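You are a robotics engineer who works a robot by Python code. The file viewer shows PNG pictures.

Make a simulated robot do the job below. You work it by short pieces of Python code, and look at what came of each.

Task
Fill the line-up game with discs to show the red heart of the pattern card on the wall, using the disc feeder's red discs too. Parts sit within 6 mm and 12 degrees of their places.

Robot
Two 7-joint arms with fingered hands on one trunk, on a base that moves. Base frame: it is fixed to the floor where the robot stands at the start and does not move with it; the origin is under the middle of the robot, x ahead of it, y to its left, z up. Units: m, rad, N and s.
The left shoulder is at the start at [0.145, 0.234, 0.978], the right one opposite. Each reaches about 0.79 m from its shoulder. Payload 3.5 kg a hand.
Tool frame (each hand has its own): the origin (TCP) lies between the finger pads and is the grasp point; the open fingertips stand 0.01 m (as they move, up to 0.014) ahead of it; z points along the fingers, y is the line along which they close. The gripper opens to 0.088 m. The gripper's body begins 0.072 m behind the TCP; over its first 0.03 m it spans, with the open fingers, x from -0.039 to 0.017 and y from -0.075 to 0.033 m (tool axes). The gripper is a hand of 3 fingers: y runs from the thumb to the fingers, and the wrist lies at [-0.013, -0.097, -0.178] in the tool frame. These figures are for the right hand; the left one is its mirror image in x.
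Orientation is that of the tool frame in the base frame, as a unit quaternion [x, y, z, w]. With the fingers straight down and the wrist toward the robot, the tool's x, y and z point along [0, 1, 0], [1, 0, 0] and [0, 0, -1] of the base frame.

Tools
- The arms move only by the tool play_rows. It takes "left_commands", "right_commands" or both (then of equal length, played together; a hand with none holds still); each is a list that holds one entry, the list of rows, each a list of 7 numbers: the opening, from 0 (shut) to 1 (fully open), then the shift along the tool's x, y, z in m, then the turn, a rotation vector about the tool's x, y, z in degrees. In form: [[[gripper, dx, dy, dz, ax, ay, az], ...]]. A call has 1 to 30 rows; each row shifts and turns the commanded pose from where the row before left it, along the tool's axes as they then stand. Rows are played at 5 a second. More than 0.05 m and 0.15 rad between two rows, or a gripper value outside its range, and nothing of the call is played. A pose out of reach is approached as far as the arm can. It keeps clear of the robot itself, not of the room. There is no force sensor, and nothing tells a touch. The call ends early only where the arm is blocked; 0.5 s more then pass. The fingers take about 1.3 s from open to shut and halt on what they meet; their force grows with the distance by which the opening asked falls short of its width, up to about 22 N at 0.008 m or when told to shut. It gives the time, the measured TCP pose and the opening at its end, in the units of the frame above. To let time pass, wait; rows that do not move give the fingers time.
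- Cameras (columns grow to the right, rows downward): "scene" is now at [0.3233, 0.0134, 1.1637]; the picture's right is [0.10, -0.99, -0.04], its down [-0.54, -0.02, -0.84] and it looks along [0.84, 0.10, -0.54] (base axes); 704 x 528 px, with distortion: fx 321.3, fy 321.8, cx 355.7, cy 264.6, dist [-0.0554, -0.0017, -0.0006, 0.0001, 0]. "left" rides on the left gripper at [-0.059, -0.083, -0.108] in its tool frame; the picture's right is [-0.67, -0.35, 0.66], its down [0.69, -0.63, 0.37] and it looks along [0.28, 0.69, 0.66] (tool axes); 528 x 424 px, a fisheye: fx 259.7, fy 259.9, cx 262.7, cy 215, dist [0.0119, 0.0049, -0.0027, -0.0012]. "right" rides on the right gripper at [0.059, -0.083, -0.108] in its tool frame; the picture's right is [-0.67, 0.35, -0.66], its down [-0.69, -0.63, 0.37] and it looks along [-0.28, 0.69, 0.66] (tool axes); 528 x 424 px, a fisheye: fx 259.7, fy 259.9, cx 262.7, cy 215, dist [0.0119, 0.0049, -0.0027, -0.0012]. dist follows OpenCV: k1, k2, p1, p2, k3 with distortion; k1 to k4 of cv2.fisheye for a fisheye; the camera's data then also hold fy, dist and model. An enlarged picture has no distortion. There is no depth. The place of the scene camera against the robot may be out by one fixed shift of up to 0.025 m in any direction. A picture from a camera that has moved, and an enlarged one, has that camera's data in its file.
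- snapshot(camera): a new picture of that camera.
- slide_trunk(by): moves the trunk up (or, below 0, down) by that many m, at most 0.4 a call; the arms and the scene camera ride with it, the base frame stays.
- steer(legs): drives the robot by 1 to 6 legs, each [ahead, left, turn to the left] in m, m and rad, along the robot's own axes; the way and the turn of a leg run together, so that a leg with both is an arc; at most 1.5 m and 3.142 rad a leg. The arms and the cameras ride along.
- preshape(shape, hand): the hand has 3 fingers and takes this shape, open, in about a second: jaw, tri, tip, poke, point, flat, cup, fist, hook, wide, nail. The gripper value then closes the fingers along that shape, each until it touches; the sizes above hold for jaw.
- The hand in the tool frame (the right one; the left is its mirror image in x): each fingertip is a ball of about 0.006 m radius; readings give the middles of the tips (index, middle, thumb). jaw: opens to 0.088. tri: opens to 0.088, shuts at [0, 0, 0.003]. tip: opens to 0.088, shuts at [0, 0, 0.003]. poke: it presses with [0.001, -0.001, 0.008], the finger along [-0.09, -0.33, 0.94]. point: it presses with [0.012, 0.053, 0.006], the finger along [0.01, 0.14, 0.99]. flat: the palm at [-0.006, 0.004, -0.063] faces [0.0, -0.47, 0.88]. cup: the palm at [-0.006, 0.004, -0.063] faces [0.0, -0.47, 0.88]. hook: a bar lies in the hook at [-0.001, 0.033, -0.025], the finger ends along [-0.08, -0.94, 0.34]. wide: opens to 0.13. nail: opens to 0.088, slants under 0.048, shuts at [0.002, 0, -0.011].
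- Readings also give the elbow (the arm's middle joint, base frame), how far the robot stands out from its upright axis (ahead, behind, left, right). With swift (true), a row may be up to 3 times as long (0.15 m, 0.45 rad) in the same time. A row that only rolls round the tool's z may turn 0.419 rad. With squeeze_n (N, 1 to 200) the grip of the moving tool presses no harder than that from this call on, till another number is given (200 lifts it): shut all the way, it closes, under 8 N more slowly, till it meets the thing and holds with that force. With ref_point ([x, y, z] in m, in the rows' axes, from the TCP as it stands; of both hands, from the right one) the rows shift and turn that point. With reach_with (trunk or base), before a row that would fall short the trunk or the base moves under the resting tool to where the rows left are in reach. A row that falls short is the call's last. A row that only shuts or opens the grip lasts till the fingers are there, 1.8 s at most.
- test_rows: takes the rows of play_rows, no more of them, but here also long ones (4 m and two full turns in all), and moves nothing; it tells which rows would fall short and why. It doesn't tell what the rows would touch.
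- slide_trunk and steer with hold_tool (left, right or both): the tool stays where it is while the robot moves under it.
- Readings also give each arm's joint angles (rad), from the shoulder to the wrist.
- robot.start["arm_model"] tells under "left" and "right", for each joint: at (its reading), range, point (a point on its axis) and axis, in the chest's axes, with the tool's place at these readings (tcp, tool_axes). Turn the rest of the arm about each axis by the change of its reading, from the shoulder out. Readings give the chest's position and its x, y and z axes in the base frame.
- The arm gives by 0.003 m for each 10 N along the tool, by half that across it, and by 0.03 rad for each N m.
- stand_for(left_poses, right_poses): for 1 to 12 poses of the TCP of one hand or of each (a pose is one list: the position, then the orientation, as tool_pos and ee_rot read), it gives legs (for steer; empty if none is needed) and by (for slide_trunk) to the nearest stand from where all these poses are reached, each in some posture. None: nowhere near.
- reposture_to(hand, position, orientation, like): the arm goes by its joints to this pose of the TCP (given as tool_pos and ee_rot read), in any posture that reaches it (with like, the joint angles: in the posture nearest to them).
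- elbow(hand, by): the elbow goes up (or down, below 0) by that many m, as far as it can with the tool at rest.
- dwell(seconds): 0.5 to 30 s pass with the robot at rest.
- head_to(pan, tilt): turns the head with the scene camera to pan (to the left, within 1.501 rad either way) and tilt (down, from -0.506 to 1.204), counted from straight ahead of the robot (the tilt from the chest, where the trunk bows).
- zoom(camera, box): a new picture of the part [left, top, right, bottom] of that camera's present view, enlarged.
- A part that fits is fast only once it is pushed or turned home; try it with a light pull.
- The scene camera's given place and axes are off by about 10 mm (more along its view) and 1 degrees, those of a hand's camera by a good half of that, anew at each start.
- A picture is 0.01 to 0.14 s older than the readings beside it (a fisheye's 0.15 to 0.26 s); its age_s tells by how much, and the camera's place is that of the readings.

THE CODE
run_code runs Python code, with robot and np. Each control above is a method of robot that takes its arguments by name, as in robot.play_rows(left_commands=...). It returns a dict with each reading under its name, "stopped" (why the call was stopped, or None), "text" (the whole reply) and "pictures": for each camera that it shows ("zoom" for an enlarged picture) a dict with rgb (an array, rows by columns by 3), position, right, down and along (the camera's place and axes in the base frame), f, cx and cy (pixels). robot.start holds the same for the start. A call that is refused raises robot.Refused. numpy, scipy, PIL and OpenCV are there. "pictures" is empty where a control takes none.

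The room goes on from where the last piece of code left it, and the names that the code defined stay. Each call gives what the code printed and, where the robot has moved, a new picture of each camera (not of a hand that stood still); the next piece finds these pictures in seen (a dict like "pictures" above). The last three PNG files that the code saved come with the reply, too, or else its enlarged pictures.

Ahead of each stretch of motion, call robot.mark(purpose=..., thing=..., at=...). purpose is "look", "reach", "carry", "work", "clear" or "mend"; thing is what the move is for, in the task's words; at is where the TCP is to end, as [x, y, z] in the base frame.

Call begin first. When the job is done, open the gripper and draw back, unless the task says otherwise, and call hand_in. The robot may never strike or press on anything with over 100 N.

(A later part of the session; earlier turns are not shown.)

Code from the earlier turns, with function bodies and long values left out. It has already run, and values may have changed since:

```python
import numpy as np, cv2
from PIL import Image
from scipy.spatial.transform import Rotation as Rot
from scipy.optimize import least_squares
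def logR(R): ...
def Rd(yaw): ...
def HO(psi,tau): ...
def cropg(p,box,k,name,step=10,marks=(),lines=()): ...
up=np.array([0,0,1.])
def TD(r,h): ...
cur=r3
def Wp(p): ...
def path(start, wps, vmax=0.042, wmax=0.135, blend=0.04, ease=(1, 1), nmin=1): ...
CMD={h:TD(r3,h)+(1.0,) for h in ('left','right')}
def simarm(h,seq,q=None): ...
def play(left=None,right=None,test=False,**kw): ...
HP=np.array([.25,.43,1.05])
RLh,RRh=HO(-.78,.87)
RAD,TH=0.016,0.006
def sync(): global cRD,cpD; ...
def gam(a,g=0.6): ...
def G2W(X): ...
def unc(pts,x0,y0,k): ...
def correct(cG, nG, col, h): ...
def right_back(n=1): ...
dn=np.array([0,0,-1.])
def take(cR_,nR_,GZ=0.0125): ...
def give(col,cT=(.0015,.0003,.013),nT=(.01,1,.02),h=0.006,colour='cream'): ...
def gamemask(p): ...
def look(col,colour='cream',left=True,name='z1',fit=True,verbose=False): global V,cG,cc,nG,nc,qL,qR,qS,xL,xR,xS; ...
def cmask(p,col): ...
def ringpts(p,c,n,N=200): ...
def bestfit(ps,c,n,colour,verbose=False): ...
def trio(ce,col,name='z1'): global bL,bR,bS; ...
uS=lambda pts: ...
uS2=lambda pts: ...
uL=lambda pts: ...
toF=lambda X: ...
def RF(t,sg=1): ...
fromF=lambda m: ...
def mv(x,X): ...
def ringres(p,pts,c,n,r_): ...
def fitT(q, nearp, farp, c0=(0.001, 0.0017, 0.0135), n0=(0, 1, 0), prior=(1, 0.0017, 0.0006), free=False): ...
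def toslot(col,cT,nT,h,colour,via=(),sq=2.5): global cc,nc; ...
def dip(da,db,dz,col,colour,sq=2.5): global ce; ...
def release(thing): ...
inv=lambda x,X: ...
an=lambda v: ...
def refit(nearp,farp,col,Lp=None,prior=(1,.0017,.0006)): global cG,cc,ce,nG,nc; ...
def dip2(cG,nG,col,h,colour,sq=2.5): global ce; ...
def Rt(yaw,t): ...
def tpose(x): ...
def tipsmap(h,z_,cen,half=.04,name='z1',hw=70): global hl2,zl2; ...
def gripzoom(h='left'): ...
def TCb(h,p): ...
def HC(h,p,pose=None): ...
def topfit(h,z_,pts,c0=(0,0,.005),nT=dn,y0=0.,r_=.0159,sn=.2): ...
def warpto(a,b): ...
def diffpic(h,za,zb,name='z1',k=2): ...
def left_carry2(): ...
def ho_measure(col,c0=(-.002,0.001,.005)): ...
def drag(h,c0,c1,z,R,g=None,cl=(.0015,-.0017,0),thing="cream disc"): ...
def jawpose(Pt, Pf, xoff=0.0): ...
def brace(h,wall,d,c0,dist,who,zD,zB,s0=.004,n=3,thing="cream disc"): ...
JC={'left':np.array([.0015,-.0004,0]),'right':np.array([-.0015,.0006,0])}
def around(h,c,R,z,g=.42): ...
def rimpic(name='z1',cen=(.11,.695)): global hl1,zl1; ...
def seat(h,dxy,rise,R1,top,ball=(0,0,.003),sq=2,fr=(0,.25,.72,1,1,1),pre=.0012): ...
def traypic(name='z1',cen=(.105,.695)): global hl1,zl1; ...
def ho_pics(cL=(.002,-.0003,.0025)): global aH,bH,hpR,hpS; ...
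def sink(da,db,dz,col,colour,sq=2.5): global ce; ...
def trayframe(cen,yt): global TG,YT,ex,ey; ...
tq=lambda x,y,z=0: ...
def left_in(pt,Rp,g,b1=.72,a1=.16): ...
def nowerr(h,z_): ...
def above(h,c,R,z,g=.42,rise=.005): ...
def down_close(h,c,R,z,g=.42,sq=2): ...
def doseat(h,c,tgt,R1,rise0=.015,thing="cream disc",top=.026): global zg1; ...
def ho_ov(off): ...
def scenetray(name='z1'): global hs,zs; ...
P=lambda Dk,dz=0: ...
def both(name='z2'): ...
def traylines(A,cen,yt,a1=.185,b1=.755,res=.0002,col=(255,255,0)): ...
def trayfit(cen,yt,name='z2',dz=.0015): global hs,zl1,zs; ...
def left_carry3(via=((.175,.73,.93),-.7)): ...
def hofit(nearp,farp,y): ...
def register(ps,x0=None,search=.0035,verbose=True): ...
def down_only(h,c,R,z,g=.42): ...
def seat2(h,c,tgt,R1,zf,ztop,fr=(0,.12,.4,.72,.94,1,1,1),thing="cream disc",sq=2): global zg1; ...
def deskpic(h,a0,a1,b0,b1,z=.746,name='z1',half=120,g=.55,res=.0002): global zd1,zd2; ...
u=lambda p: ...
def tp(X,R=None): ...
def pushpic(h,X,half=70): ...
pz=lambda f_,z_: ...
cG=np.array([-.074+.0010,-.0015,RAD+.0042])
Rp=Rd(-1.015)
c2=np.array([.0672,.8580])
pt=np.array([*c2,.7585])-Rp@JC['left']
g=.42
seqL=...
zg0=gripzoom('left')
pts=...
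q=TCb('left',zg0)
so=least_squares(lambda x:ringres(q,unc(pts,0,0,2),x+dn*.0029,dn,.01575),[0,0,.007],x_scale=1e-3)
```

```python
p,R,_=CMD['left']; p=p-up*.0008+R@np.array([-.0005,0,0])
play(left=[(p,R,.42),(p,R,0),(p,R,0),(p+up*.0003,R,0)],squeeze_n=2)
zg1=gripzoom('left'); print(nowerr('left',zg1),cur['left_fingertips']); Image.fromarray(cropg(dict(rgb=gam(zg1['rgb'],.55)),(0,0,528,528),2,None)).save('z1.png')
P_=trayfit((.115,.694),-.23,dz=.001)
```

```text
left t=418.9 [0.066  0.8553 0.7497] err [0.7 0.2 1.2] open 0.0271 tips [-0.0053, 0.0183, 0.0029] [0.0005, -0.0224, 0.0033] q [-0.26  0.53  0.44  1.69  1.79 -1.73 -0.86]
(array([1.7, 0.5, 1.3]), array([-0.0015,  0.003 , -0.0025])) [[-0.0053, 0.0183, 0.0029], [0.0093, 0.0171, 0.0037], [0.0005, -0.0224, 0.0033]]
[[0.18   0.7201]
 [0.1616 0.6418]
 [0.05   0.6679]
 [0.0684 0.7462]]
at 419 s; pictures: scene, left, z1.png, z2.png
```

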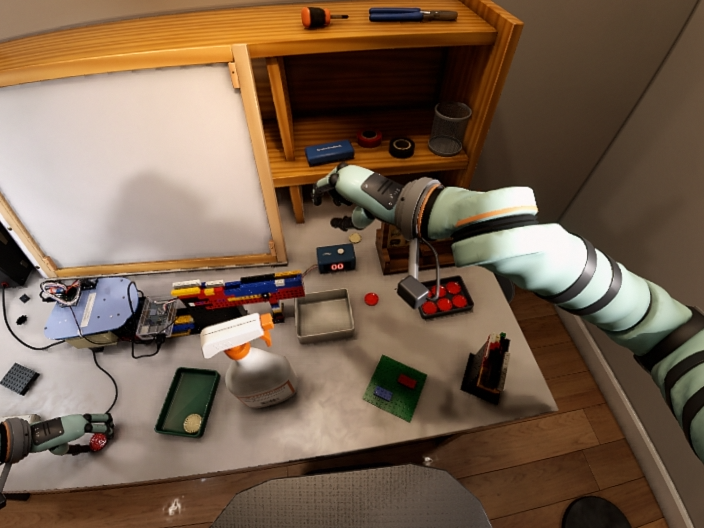

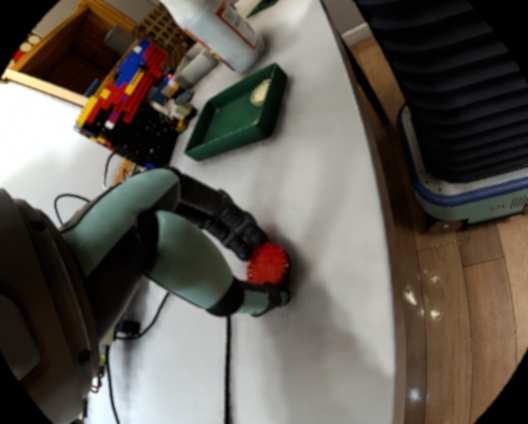

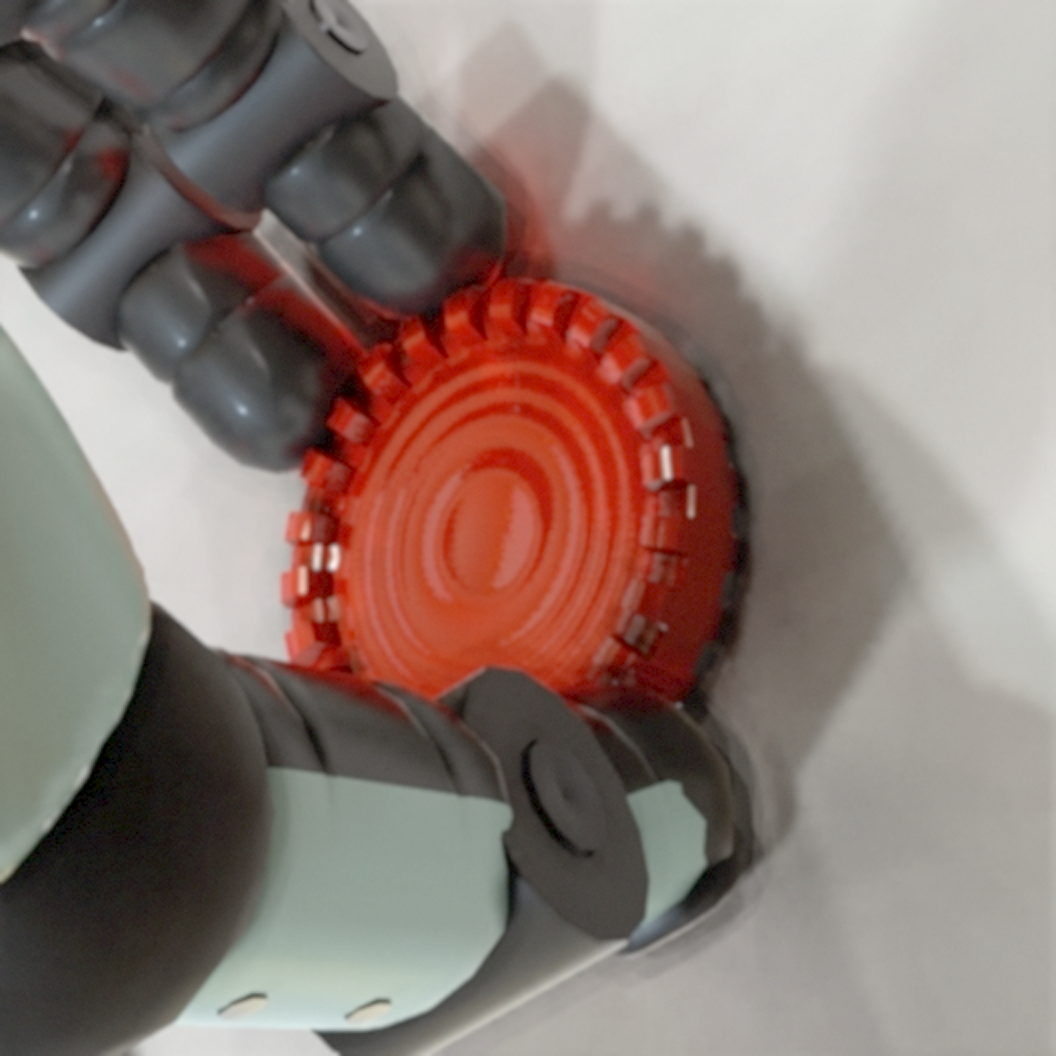

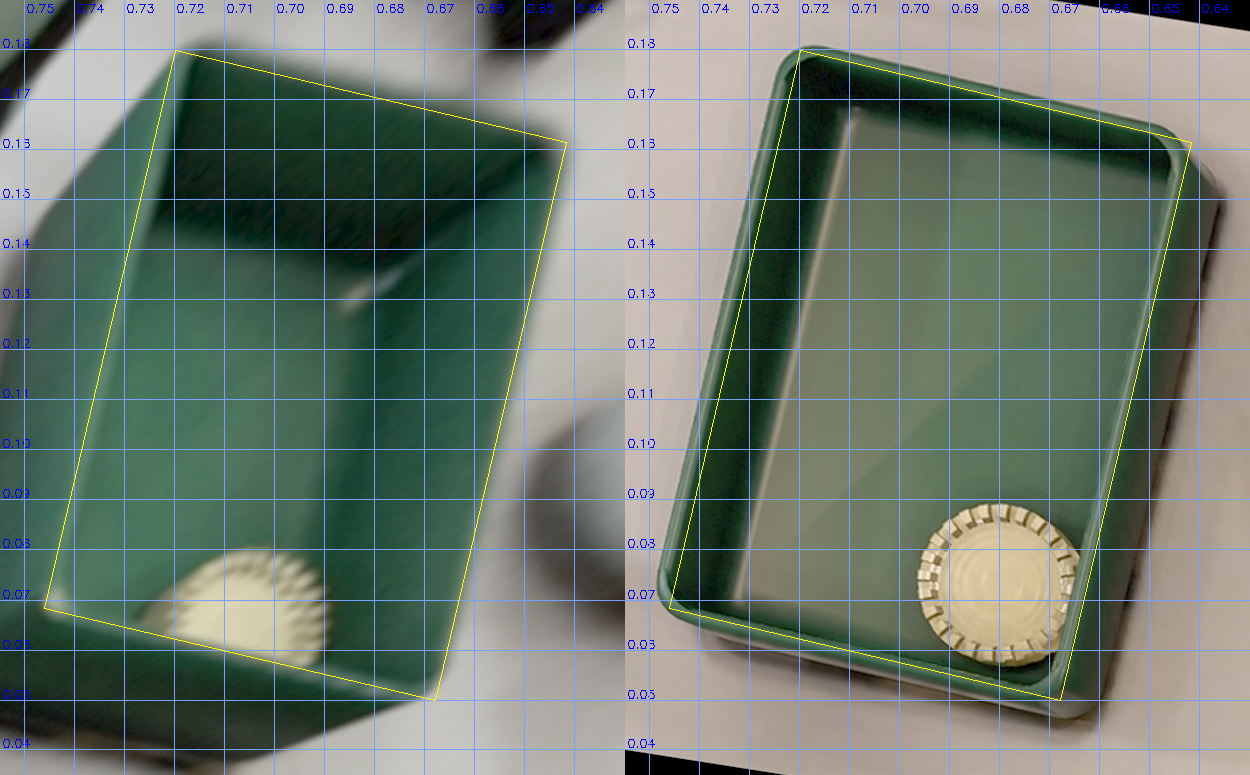

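```python
pts=[(286,640),(281,585),(287,524),(304,466),(329,411),(363,363),(402,325),(447,297),(492,282),(538,282),(582,294),(620,318),(653,362),(674,412),(683,470),(680,530),(662,595)]
def flatfit(h,z_,pts,r_=.01575,k=2):
    q=TCb(h,z_); so=least_squares(lambda x:ringres(q,unc(pts,0,0,k),x+dn*.0029,dn,r_),[0,0,.007],x_scale=1e-3); print('flat fit',np.round(so.x*1e3,2),'rms %.2f'%np.sqrt((so.fun**2).mean())); return so.x
cf=flatfit('left',zg1,pts); c,n=topfit('left',zg1,unc(pts,0,0,2),y0=-.0019)
p,R,_=CMD['left']; tgt=np.array([.0744,.7358]); off=R@np.array([.0015,-.0018,0]); pe=np.array([*tgt,0])-off
robot.mark(purpose="work", thing="red disc, seated deeper in the fingers on a corner", at=Wp(pe+up*.7668))
s0=[(p+up*.0015,R,0),(p+up*.004,R,0)]
mid=p+(pe-p)*.45; mid[2]=.759; m2=p+(pe-p)*.68; m2[2]=.7745
seq=s0+path(s0[-1],[(mid,R,0),(m2,R,0),(pe+up*.7745,R,0)],vmax=.011,blend=.012,ease=(1,1))
for s_ in seq: print(np.round(s_[0],4))
```

```text
flat fit [ 0.91 -2.68  6.51] rms 0.76
disc in tool [ 1.34 -1.84  7.38] [-0.025  0.006 -1.   ] r 15.68 rms 0.44
[0.0653 0.8551 0.75  ]
[0.0653 0.8551 0.7525]
[0.0656 0.8515 0.7529]
[0.0663 0.8415 0.7541]
[0.0671 0.8306 0.7554]
[0.0679 0.8197 0.7567]
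[0.0686 0.8089 0.7581]
[0.0694 0.7985 0.761 ]
[0.0701 0.7887 0.7655]
[0.0708 0.779  0.7705]
[0.0715 0.7688 0.7736]
[0.0723 0.7581 0.7745]
[0.0731 0.7472 0.7745]
[0.0738 0.7371 0.7745]
[0.0741 0.7335 0.7745]
at 419 s; pictures: none, as the robot has not moved
```

```python
zprev=zg1
play(left=seq,squeeze_n=2)
zg1=gripzoom('left'); diffpic('left',zprev,zg1,'z2',k=1)
deskpic('left',.03,.13,.68,.79,z=.7595)
```

```text
left t=422.5 [0.0736 0.7358 0.7748] err [-0.4  2.3  0.3] open 0.027 tips [-0.0047, 0.0189, 0.0029] [0.0004, -0.0226, 0.0023] q [-0.28  0.39  0.24  2.04  1.55 -1.7  -0.55]
(array([1. , 1.3, 0.5]), array([-0.0039,  0.0037, -0.0004]))
at 423 s; pictures: scene, left, z2.png, z1.png
```

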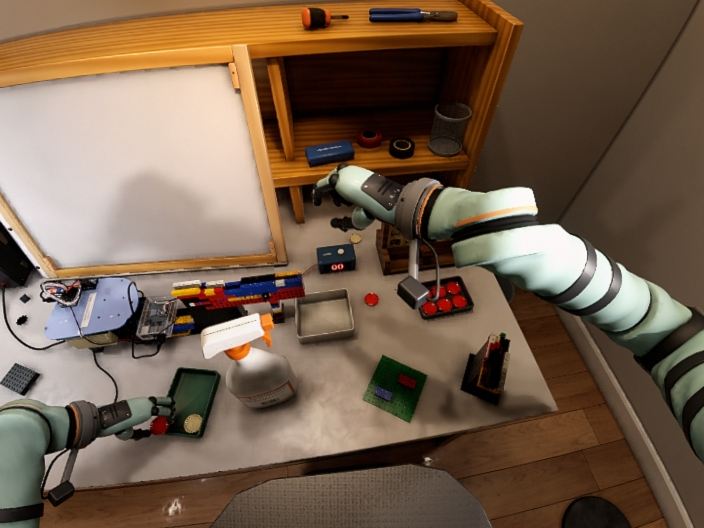

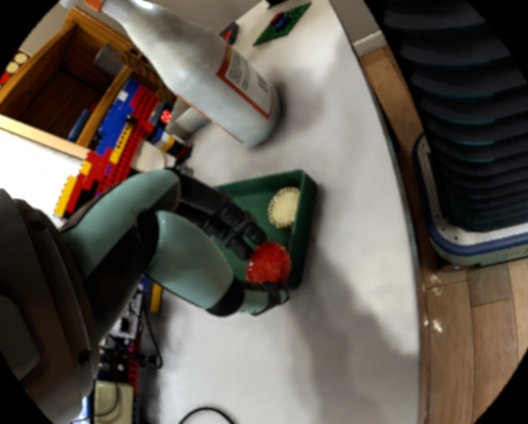

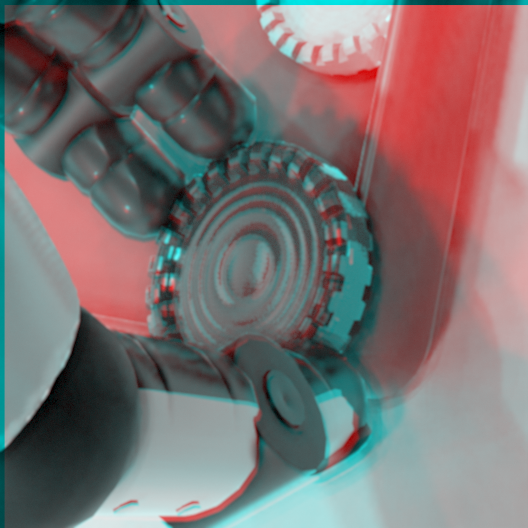

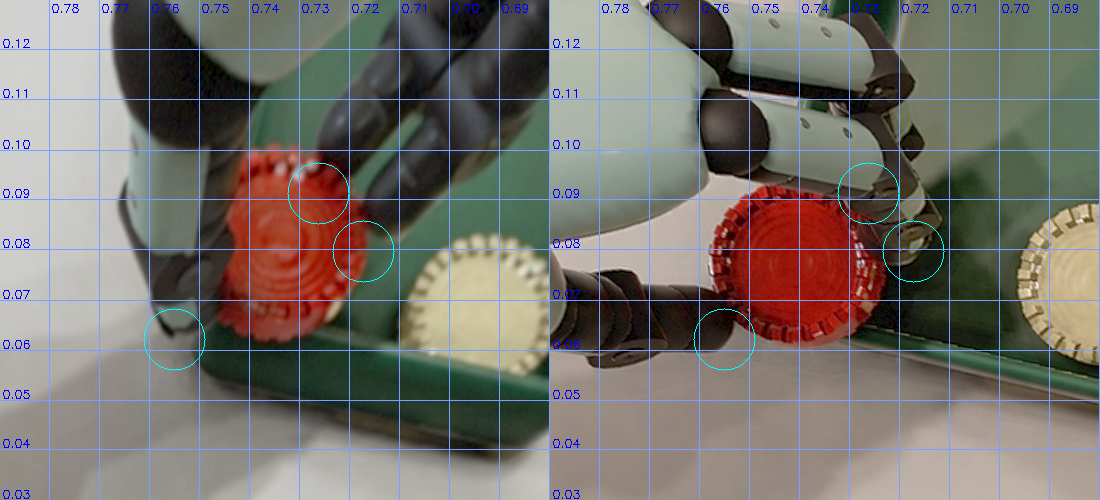

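```python
p,R,_=CMD['left']; zprev=zg1
play(left=[(np.array([p[0],p[1],z_]),R,0) for z_ in (.7725,.770,.768,.7668)],squeeze_n=2)
zg1=gripzoom('left'); print(nowerr('left',zg1)); Image.fromarray(cropg(dict(rgb=gam(zg1['rgb'],.55)),(0,0,528,528),2,None)).save('z1.png'); diffpic('left',zprev,zg1,'z2',k=1)
```

```text
left t=423.5 [0.0749 0.7344 0.7662] err [ 0.8  0.9 -0.6] open 0.0275 tips [-0.0047, 0.0189, 0.0029] [0.0005, -0.0225, 0.0021] q [-0.28  0.38  0.24  2.01  1.54 -1.69 -0.57]
(array([1.7, 1.6, 0.7]), array([ 0.0001,  0.0035, -0.0006]))
at 424 s; pictures: scene, left, z1.png, z2.png
```

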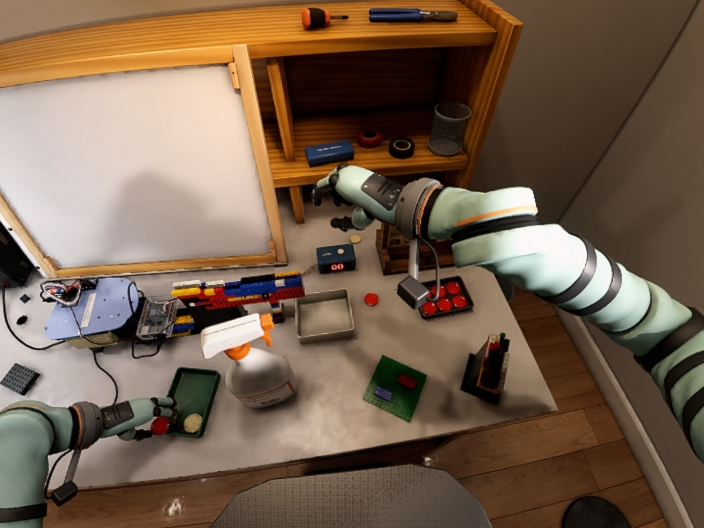

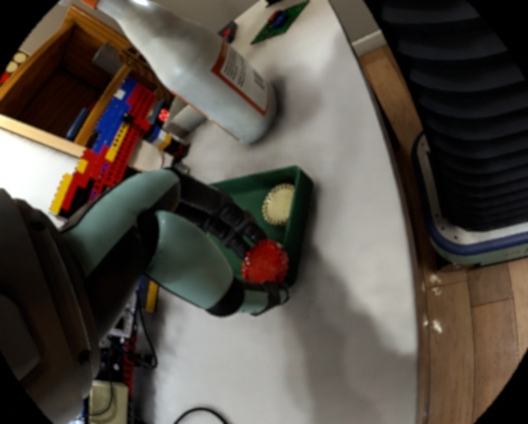

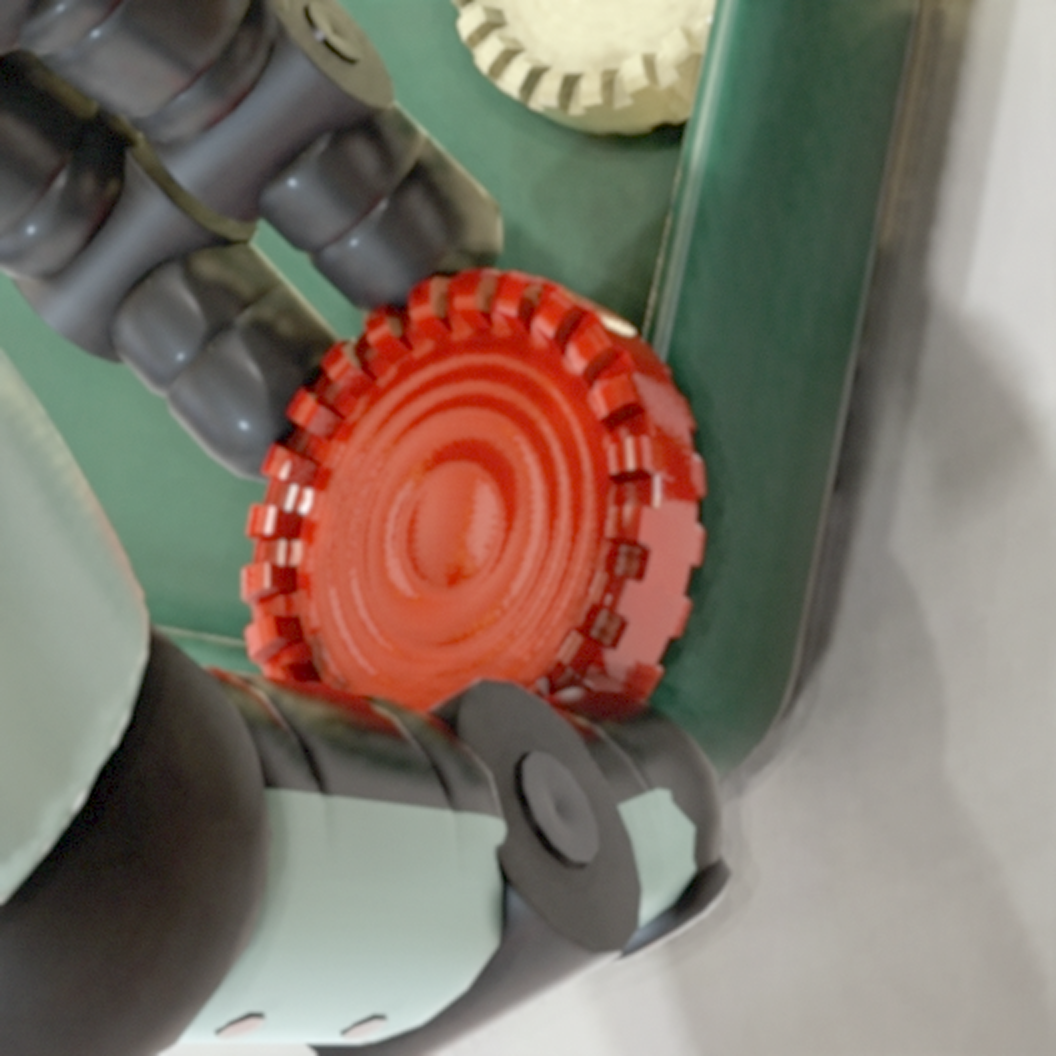

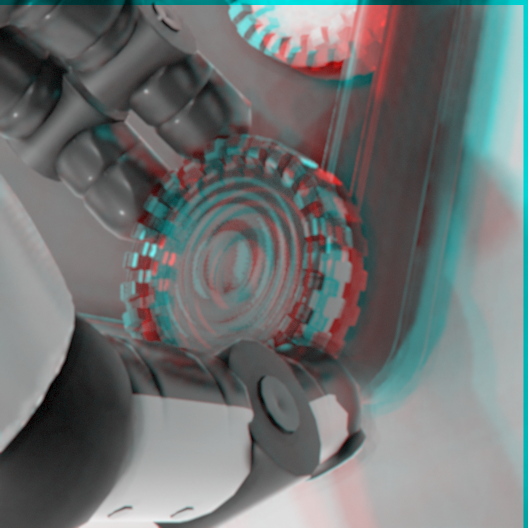

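```python
pts=[(247,640),(243,580),(248,518),(264,460),(290,404),(324,355),(367,316),(412,288),(456,273),(503,273),(546,283),(584,307),(618,345),(637,395),(646,452),(641,520)]
cf=flatfit('left',zg1,pts); c,n=topfit('left',zg1,unc(pts,0,0,2),y0=-.0015)
def slowcarry(via=((.15,.745,.93),-.75),vmax=.016):
    p,R,_=CMD['left']; sync()
    s0=[(p+up*.002,R,0),(p+up*.007,R,0)]
    seq=s0+path(s0[-1],[(p+up*.035,R,0),(via[0],Rd(via[1]),0),((.25,.68,1.06),HO(-.5,.3)[0],0),(HP,RLh,0)],vmax=vmax,wmax=.075,ease=(.6,1)); simarm('left',seq); return seq
seq=slowcarry()
```

```text
flat fit [ 0.05 -2.54  2.23] rms 1.05
disc in tool [ 0.43 -1.43  3.14] [-0.039  0.003 -0.999] r 15.48 rms 0.74
left 41 rows; bottle 0.082 margin 0.29 err 0.0001 |q6| 1.67 dq 0.07 [ 0.83  0.45 -0.3   1.63  1.99 -1.67  0.88] elbow [0.07 0.74 1.02]
at 424 s; pictures: none, as the robot has not moved
```

```python
def carryA(via=((.15,.745,.93),-.75),vmax=.014,thing="red disc",sq=4):
    global zg1,zprev
    robot.mark(purpose="carry", thing=thing+" to the right hand", at=Wp(HP))
    p,R,_=CMD['left']; sync(); s0=[(p+up*.002,R,0),(p+up*.006,R,0)]
    seq=s0+path(s0[-1],[(p+up*.035,R,0),(via[0],Rd(via[1]),0)],vmax=vmax,wmax=.07,ease=(.6,1)); simarm('left',seq)
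    zprev=zg1; play(left=seq,squeeze_n=sq); zg1=gripzoom('left'); diffpic('left',zprev,zg1,'z1',k=1.5)
def carryB(cL,sq=4):
    global zg1,zprev
    seq=path(CMD['left'],[((.25,.68,1.06),HO(-.5,.3)[0],0),(HP,RLh,0)],vmax=.0158,wmax=.07,ease=(1,1)); print(len(seq))
    zprev=zg1; play(left=seq,squeeze_n=sq); zg1=gripzoom('left'); diffpic('left',zprev,zg1,'z2',k=1); ho_pics(cL)
    pl,Rl=TD(cur,'left'); pr,Rr=TD(cur,'right'); print('by measured poses',np.round(Rr.T@(pl+Rl@np.array(cL)-pr)*1e3,1))
carryA()
```

```text
left 16 rows; bottle 0.125 margin 0.29 err 0.0002 |q6| 1.69 dq 0.06 [-0.04  0.74  0.3   2.23  1.73 -1.82  0.21] elbow [-0.16  0.88  0.98]
left t=427.3 [0.1507 0.7467 0.9302] err [0.7 1.7 0.2] open 0.0268 tips [-0.0047, 0.0177, 0.0033] [0.0002, -0.0219, 0.002] q [-0.03  0.74  0.3   2.22  1.74 -1.82  0.21]
at 427 s; pictures: scene, left, z1.png
```

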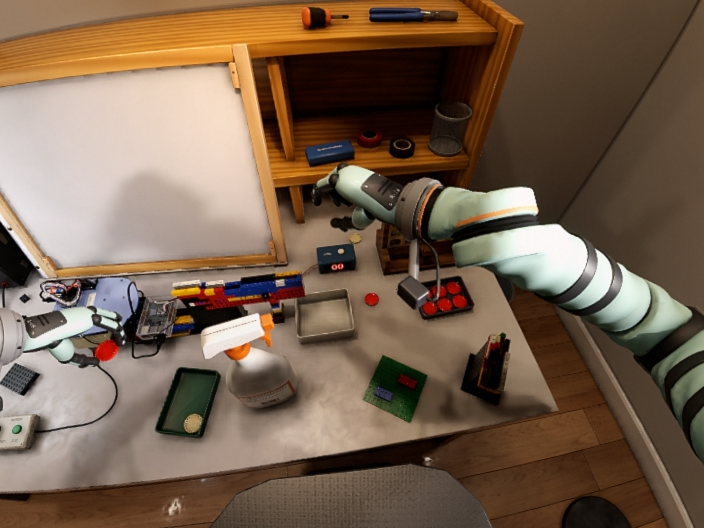

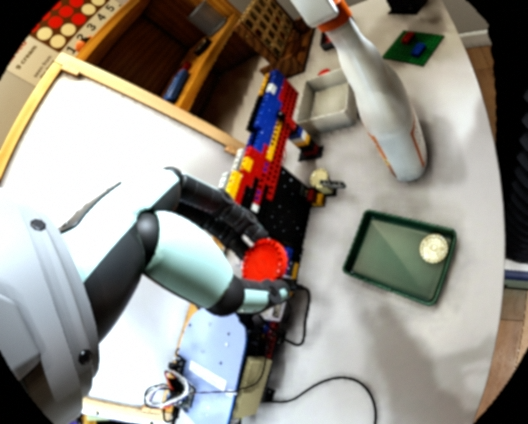

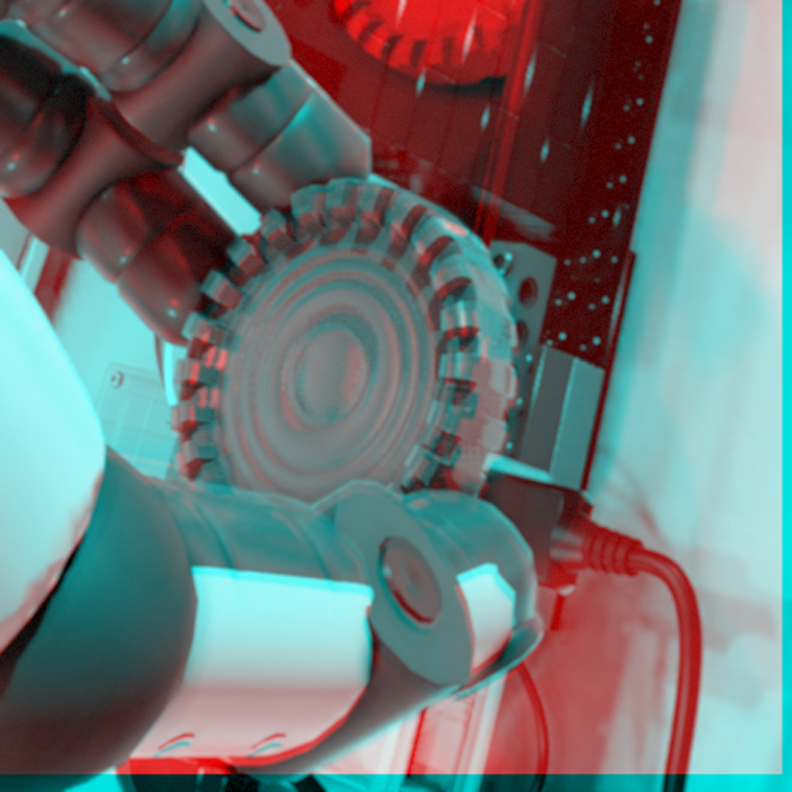

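```python
carryB((.0007,-.0014,.0034))
```

```text
29
left t=434.1 [0.2506 0.4315 1.0491] err [ 0.6  1.5 -0.9] open 0.0268 tips [-0.0047, 0.0177, 0.0033] [0.0002, -0.0219, 0.002] q [ 0.83  0.46 -0.3   1.63  1.99 -1.66  0.88]
nominal in right frame [ 1.4  4.6 48.7] [ 0.  1. -0.]
by measured poses [ 4.3  5.5 50.6]
at 434 s; pictures: scene, left, z2.png, z1.png
```

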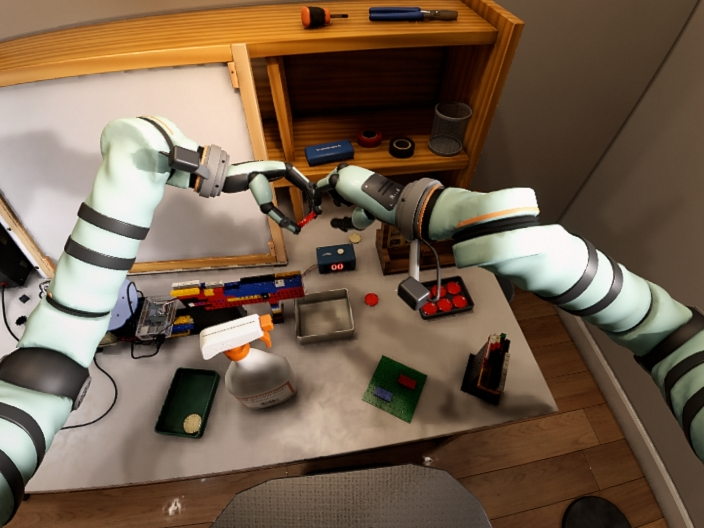

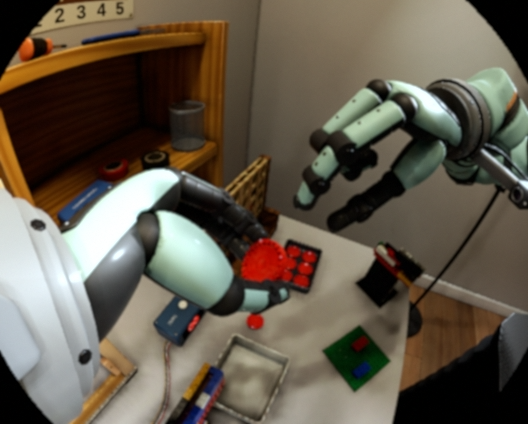

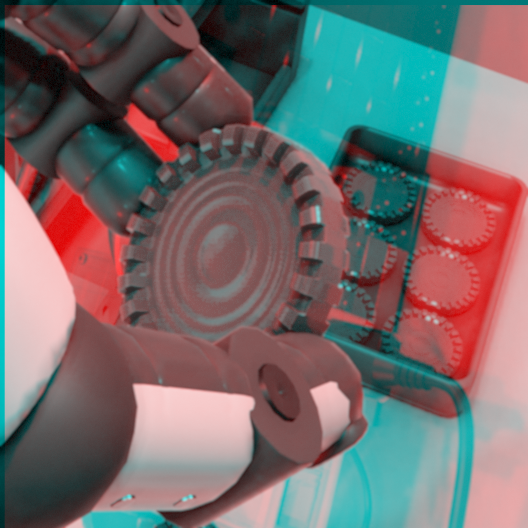

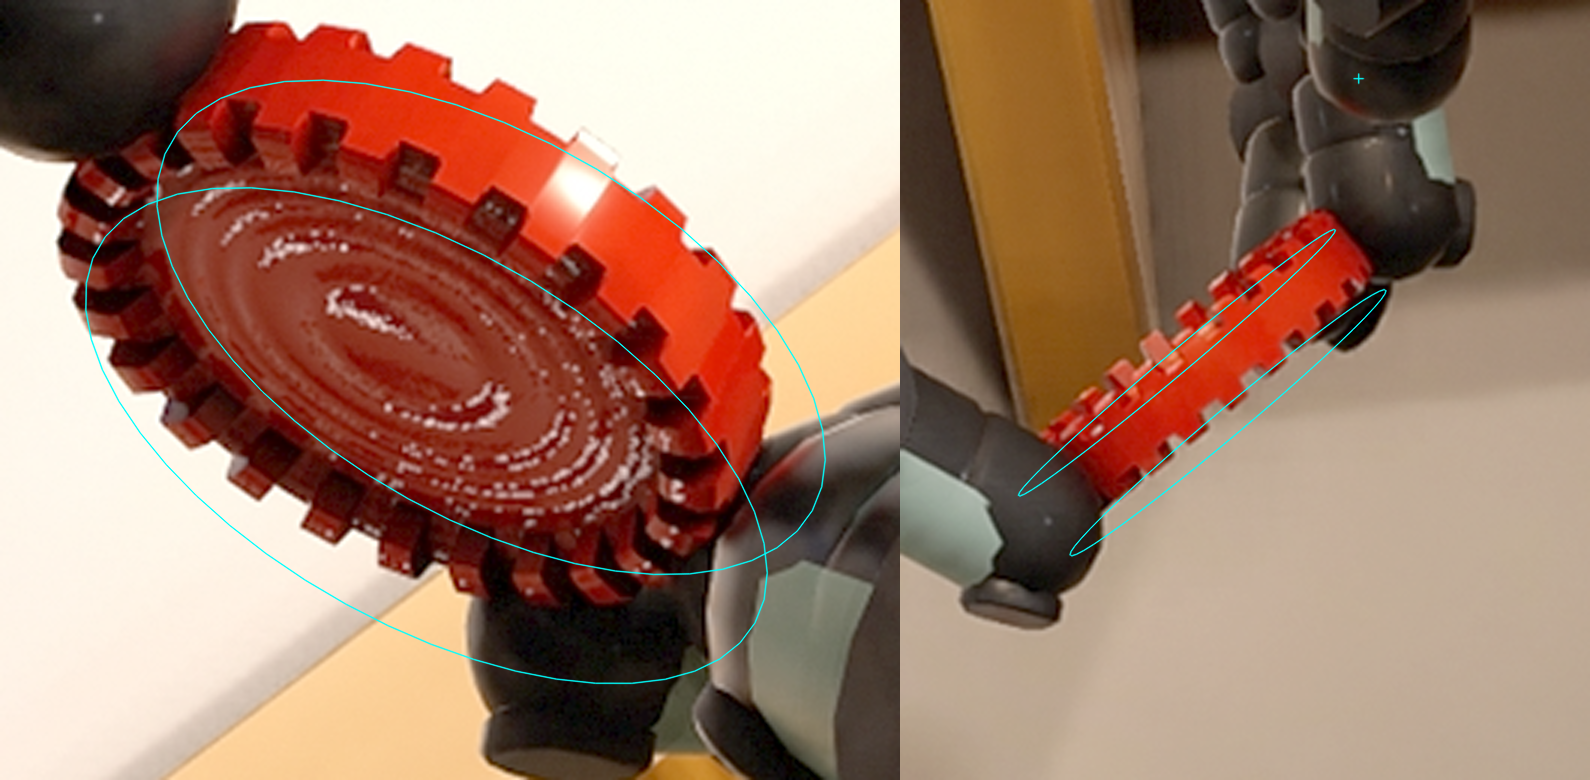

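```python
nearp=[(58,210),(60,262),(77,318),(110,368),(165,422),(228,475),(258,498),(302,522),(335,543),(380,566),(415,577),(455,588),(520,601),(590,604),(630,600),(690,550),(75,170),(275,140),(365,165),(455,200),(535,250),(600,305),(650,365)]
farp=[(240,24),(285,22),(322,26),(360,32),(408,43),(450,58),(498,79),(535,100),(583,128),(618,157),(655,186),(685,217),(714,250),(738,285),(752,315),(765,348),(772,385)]
c,n=hofit(nearp,farp,.0057)
```

```text
c [ 3.66  7.06 52.  ] n [ 0.01   1.    -0.009] r 15.89 t 6.15 rms 0.69
c [ 4.23  6.06 50.34] n [ 0.01  1.   -0.01] r 15.76 t 6.07 rms 0.74
(array([ 2.7, -3.1, -2. ]), array([-0.0049, -0.0011,  0.0005]))
at 434 s; pictures: none, as the robot has not moved
```

```python
take((.0033,.0057,.0508),(.005,1,-.005),GZ=.0122)
```

```text
right t=435.2 [0.2426 0.4272 1.0579] err [0.2 0.2 2. ] open 0.0213 tips [-0.0006, 0.0166, 0.0039] [-0.0003, -0.0179, 0.0028] q [ 0.74  0.63 -0.69  2.19  0.7  -0.96  0.8 ]
right t=436.8 [0.2427 0.4271 1.0578] err [0.3 0.2 1.9] open 0.0007 tips [0.0006, 0.006, 0.0039] [-0.0003, -0.0089, 0.0022] q [ 0.74  0.63 -0.69  2.19  0.7  -0.96  0.8 ]
at 437 s; pictures: scene, right, z1.png
```

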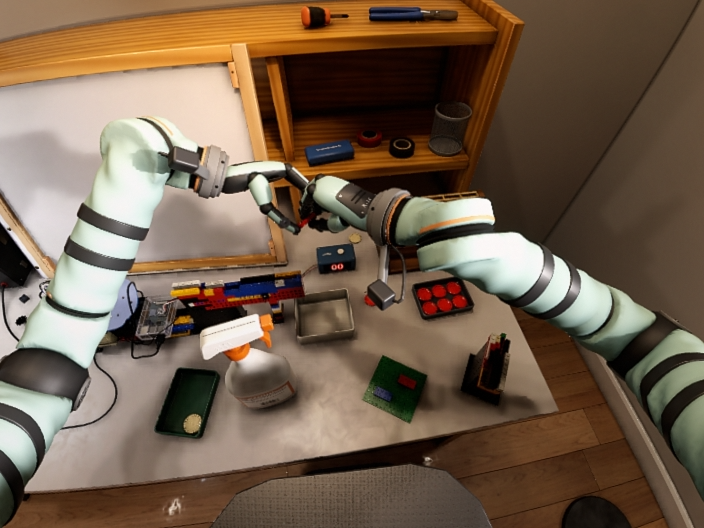

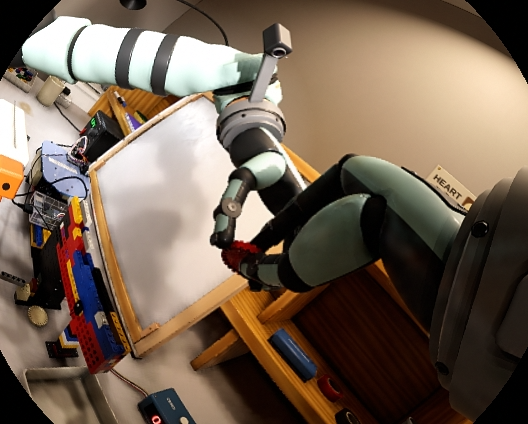

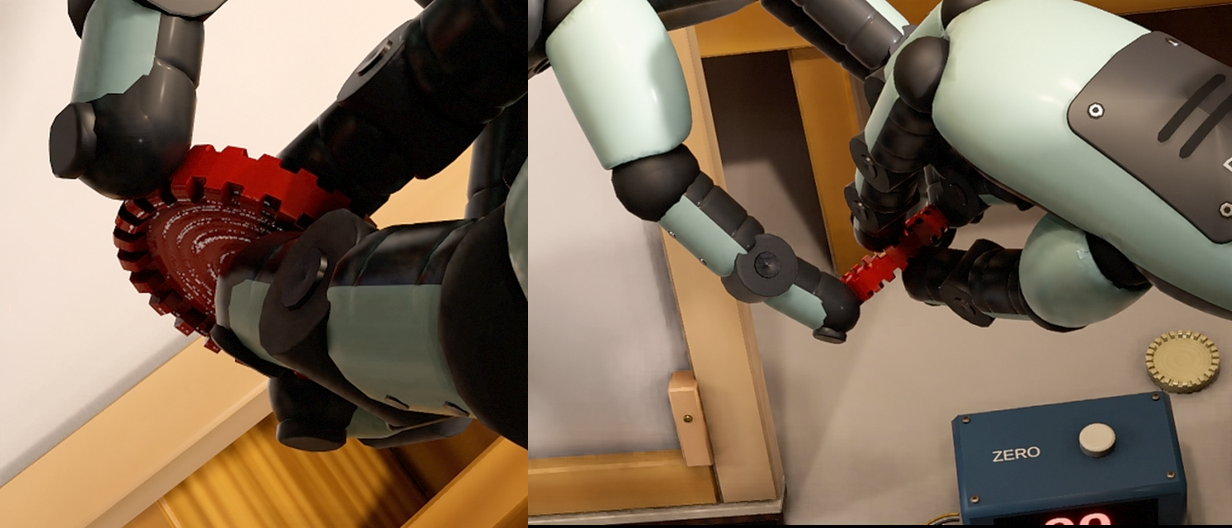

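```python
give(5,cT=(0.0005,.0012,.013),nT=(.03,1,.04),h=.005,colour='red')
look(5,'red',fit=False); trio(G2W(cG),5,'z2')
```

```text
left t=438.9 [0.2822 0.4618 1.046 ] err [ 2.5  1.8 -0.4] open 0.0394 tips [-0.0058, 0.0261, 0.0033] [0.0011, -0.0269, 0.0014] q [ 0.87  0.49 -0.26  1.48  2.07 -1.71  0.77]
right 13 rows; bottle 0.103 margin 0.32 err 0.0001 |q6| 0.96 dq 0.12 [ 0.91  0.9  -0.61  1.43  1.19 -1.33  0.91] elbow [ 0.02 -0.01  1.09]
right t=442.7 [0.3935 0.1019 0.9534] err [ 0.8  0.4 -1.7] open 0.0003 tips [0.0023, 0.0057, 0.0031] [-0.0001, -0.0096, 0.0019] q [ 0.91  0.9  -0.62  1.42  1.19 -1.32  0.92]
disc mm [ 0.13 -0.03 19.53] n [ 0.003  1.    -0.001] foot w -0.05 h 3.53 med 0.00
at 444 s; pictures: scene, right, left, z1.png, z2.png
```

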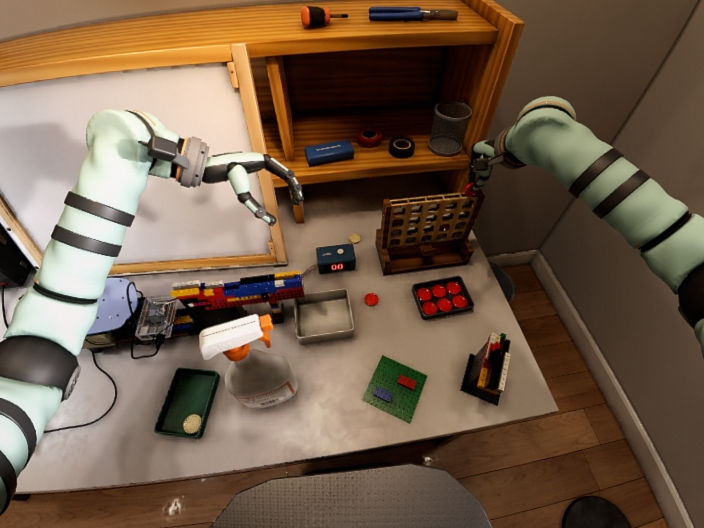

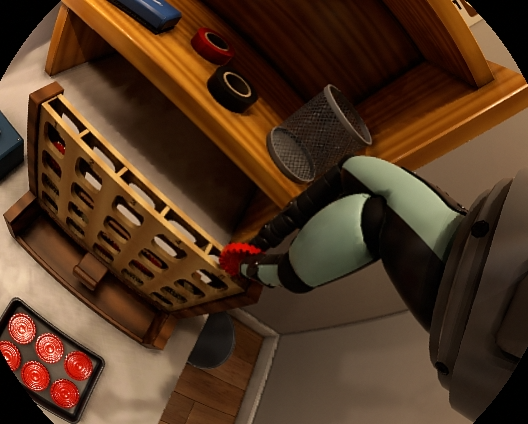

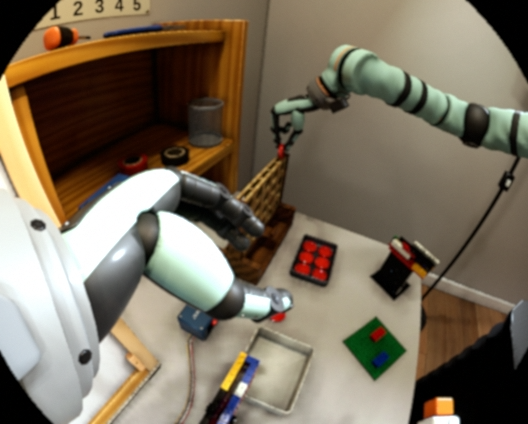

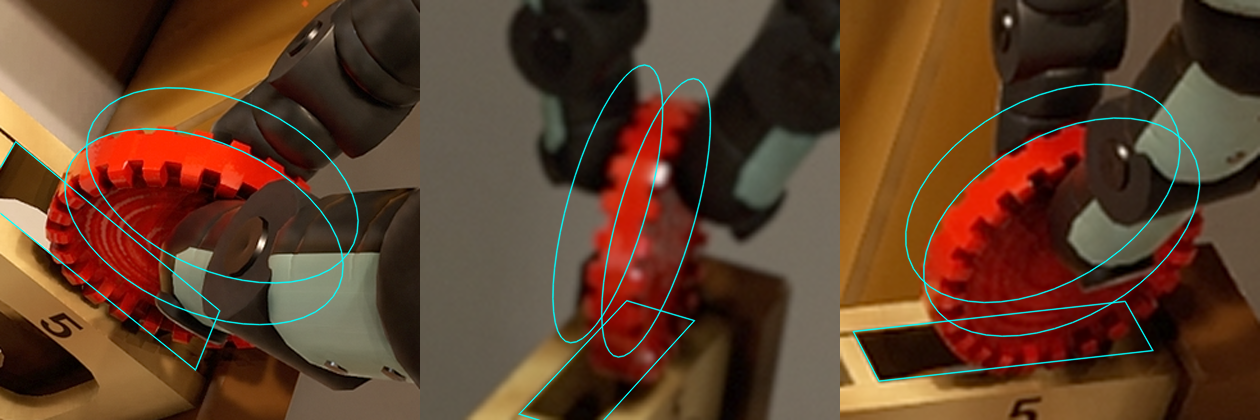

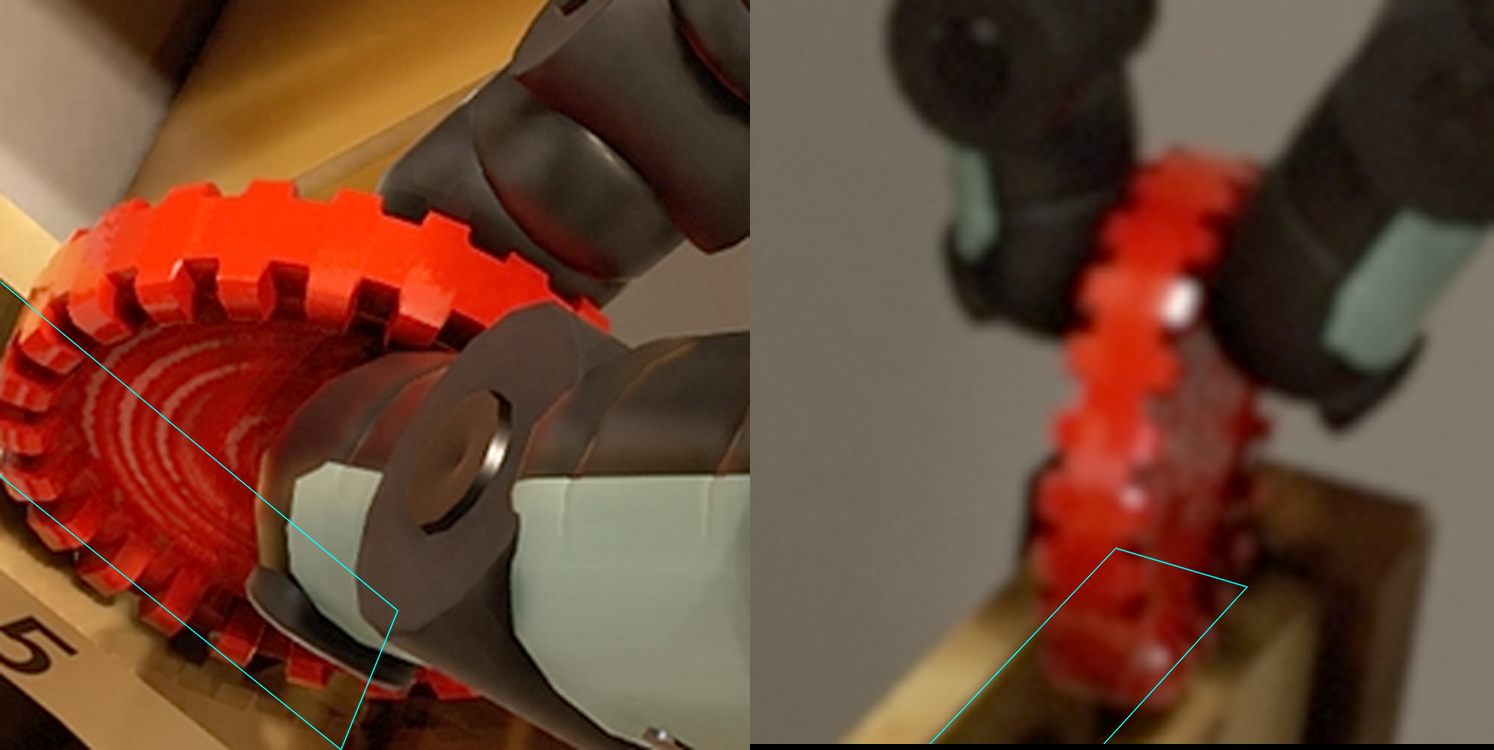

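```python
nearp=[(2,365),(0,400),(0,470),(28,520),(52,550),(78,575),(112,593),(140,612),(170,636),(210,655),(243,668),(288,680),(322,688),(372,697),(470,697),(25,335),(70,305),(140,285),(180,282),(218,282),(260,282),(305,290),(348,298),(398,313),(437,325)]
farp=[(45,275),(80,230),(135,199),(175,186),(212,183),(252,180),(293,181),(340,191),(380,196),(428,211),(468,225),(512,253),(547,272),(580,296),(606,320)]
Lp=[(1135,175),(1105,220),(1080,278),(1063,350),(1050,425),(1036,495),(1032,570),(1038,660),(1060,695),(1150,710),(1190,690),(1215,640),(1255,560),(1262,500),(1270,425)]
refit(nearp,farp,5,Lp=Lp,prior=(1,-.0005,.0008))
```

```text
c [-1.23 -0.71 17.12] n [0.101 0.99  0.094] r 15.91 t 5.86 rms 0.72
R  u 1.77 w -1.83 n [-0.069  0.996 -0.055] foot w -2.72 h -0.68
RL u 1.75 w -2.39 n [-0.061  0.997 -0.049] foot w -3.18 h -0.15
at 444 s; pictures: z1.png
```

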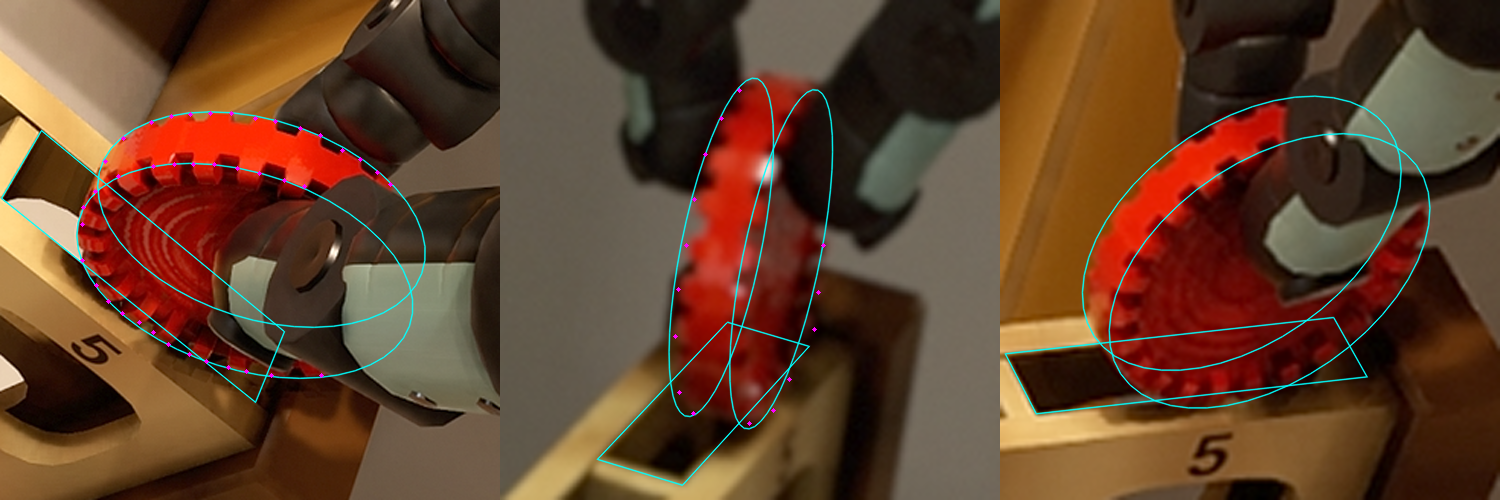

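```python
cG=np.array([.074+.00176,-.0021,RAD-.0004]); nG=np.array([-.065,.996,-.052]); nG/=np.linalg.norm(nG)
p,R,g=CMD['right']; tp_,tR=correct(cG,nG,5,.002); print(np.round((tp_-p)*1e3,2),np.round(logR(tR@R.T),3))
Rm=Rot.from_matrix([R,tR]).mean().as_matrix()
play(right=[(p+up*.0015,R,0),((p+tp_)/2+up*.0012,Rm,0),(tp_,tR,0)],squeeze_n=2.5)
look(5,'red',fit=False); ce=G2W(cG); trio(ce,5,'z2')
```

```text
[1.46 1.74 2.41] [-0.    -0.052 -0.065]
right t=444.8 [0.3949 0.103  0.9571] err [ 0.8 -0.3 -0.5] open 0.0003 tips [0.0023, 0.0057, 0.0031] [0.0001, -0.0095, 0.003] q [ 0.9   0.9  -0.62  1.47  1.1  -1.33  1.03]
disc mm [ 1.46  0.06 19.09] n [-0.006  1.    -0.003] foot w 0.02 h 3.09 med 0.00
at 445 s; pictures: scene, right, z1.png, z2.png
```

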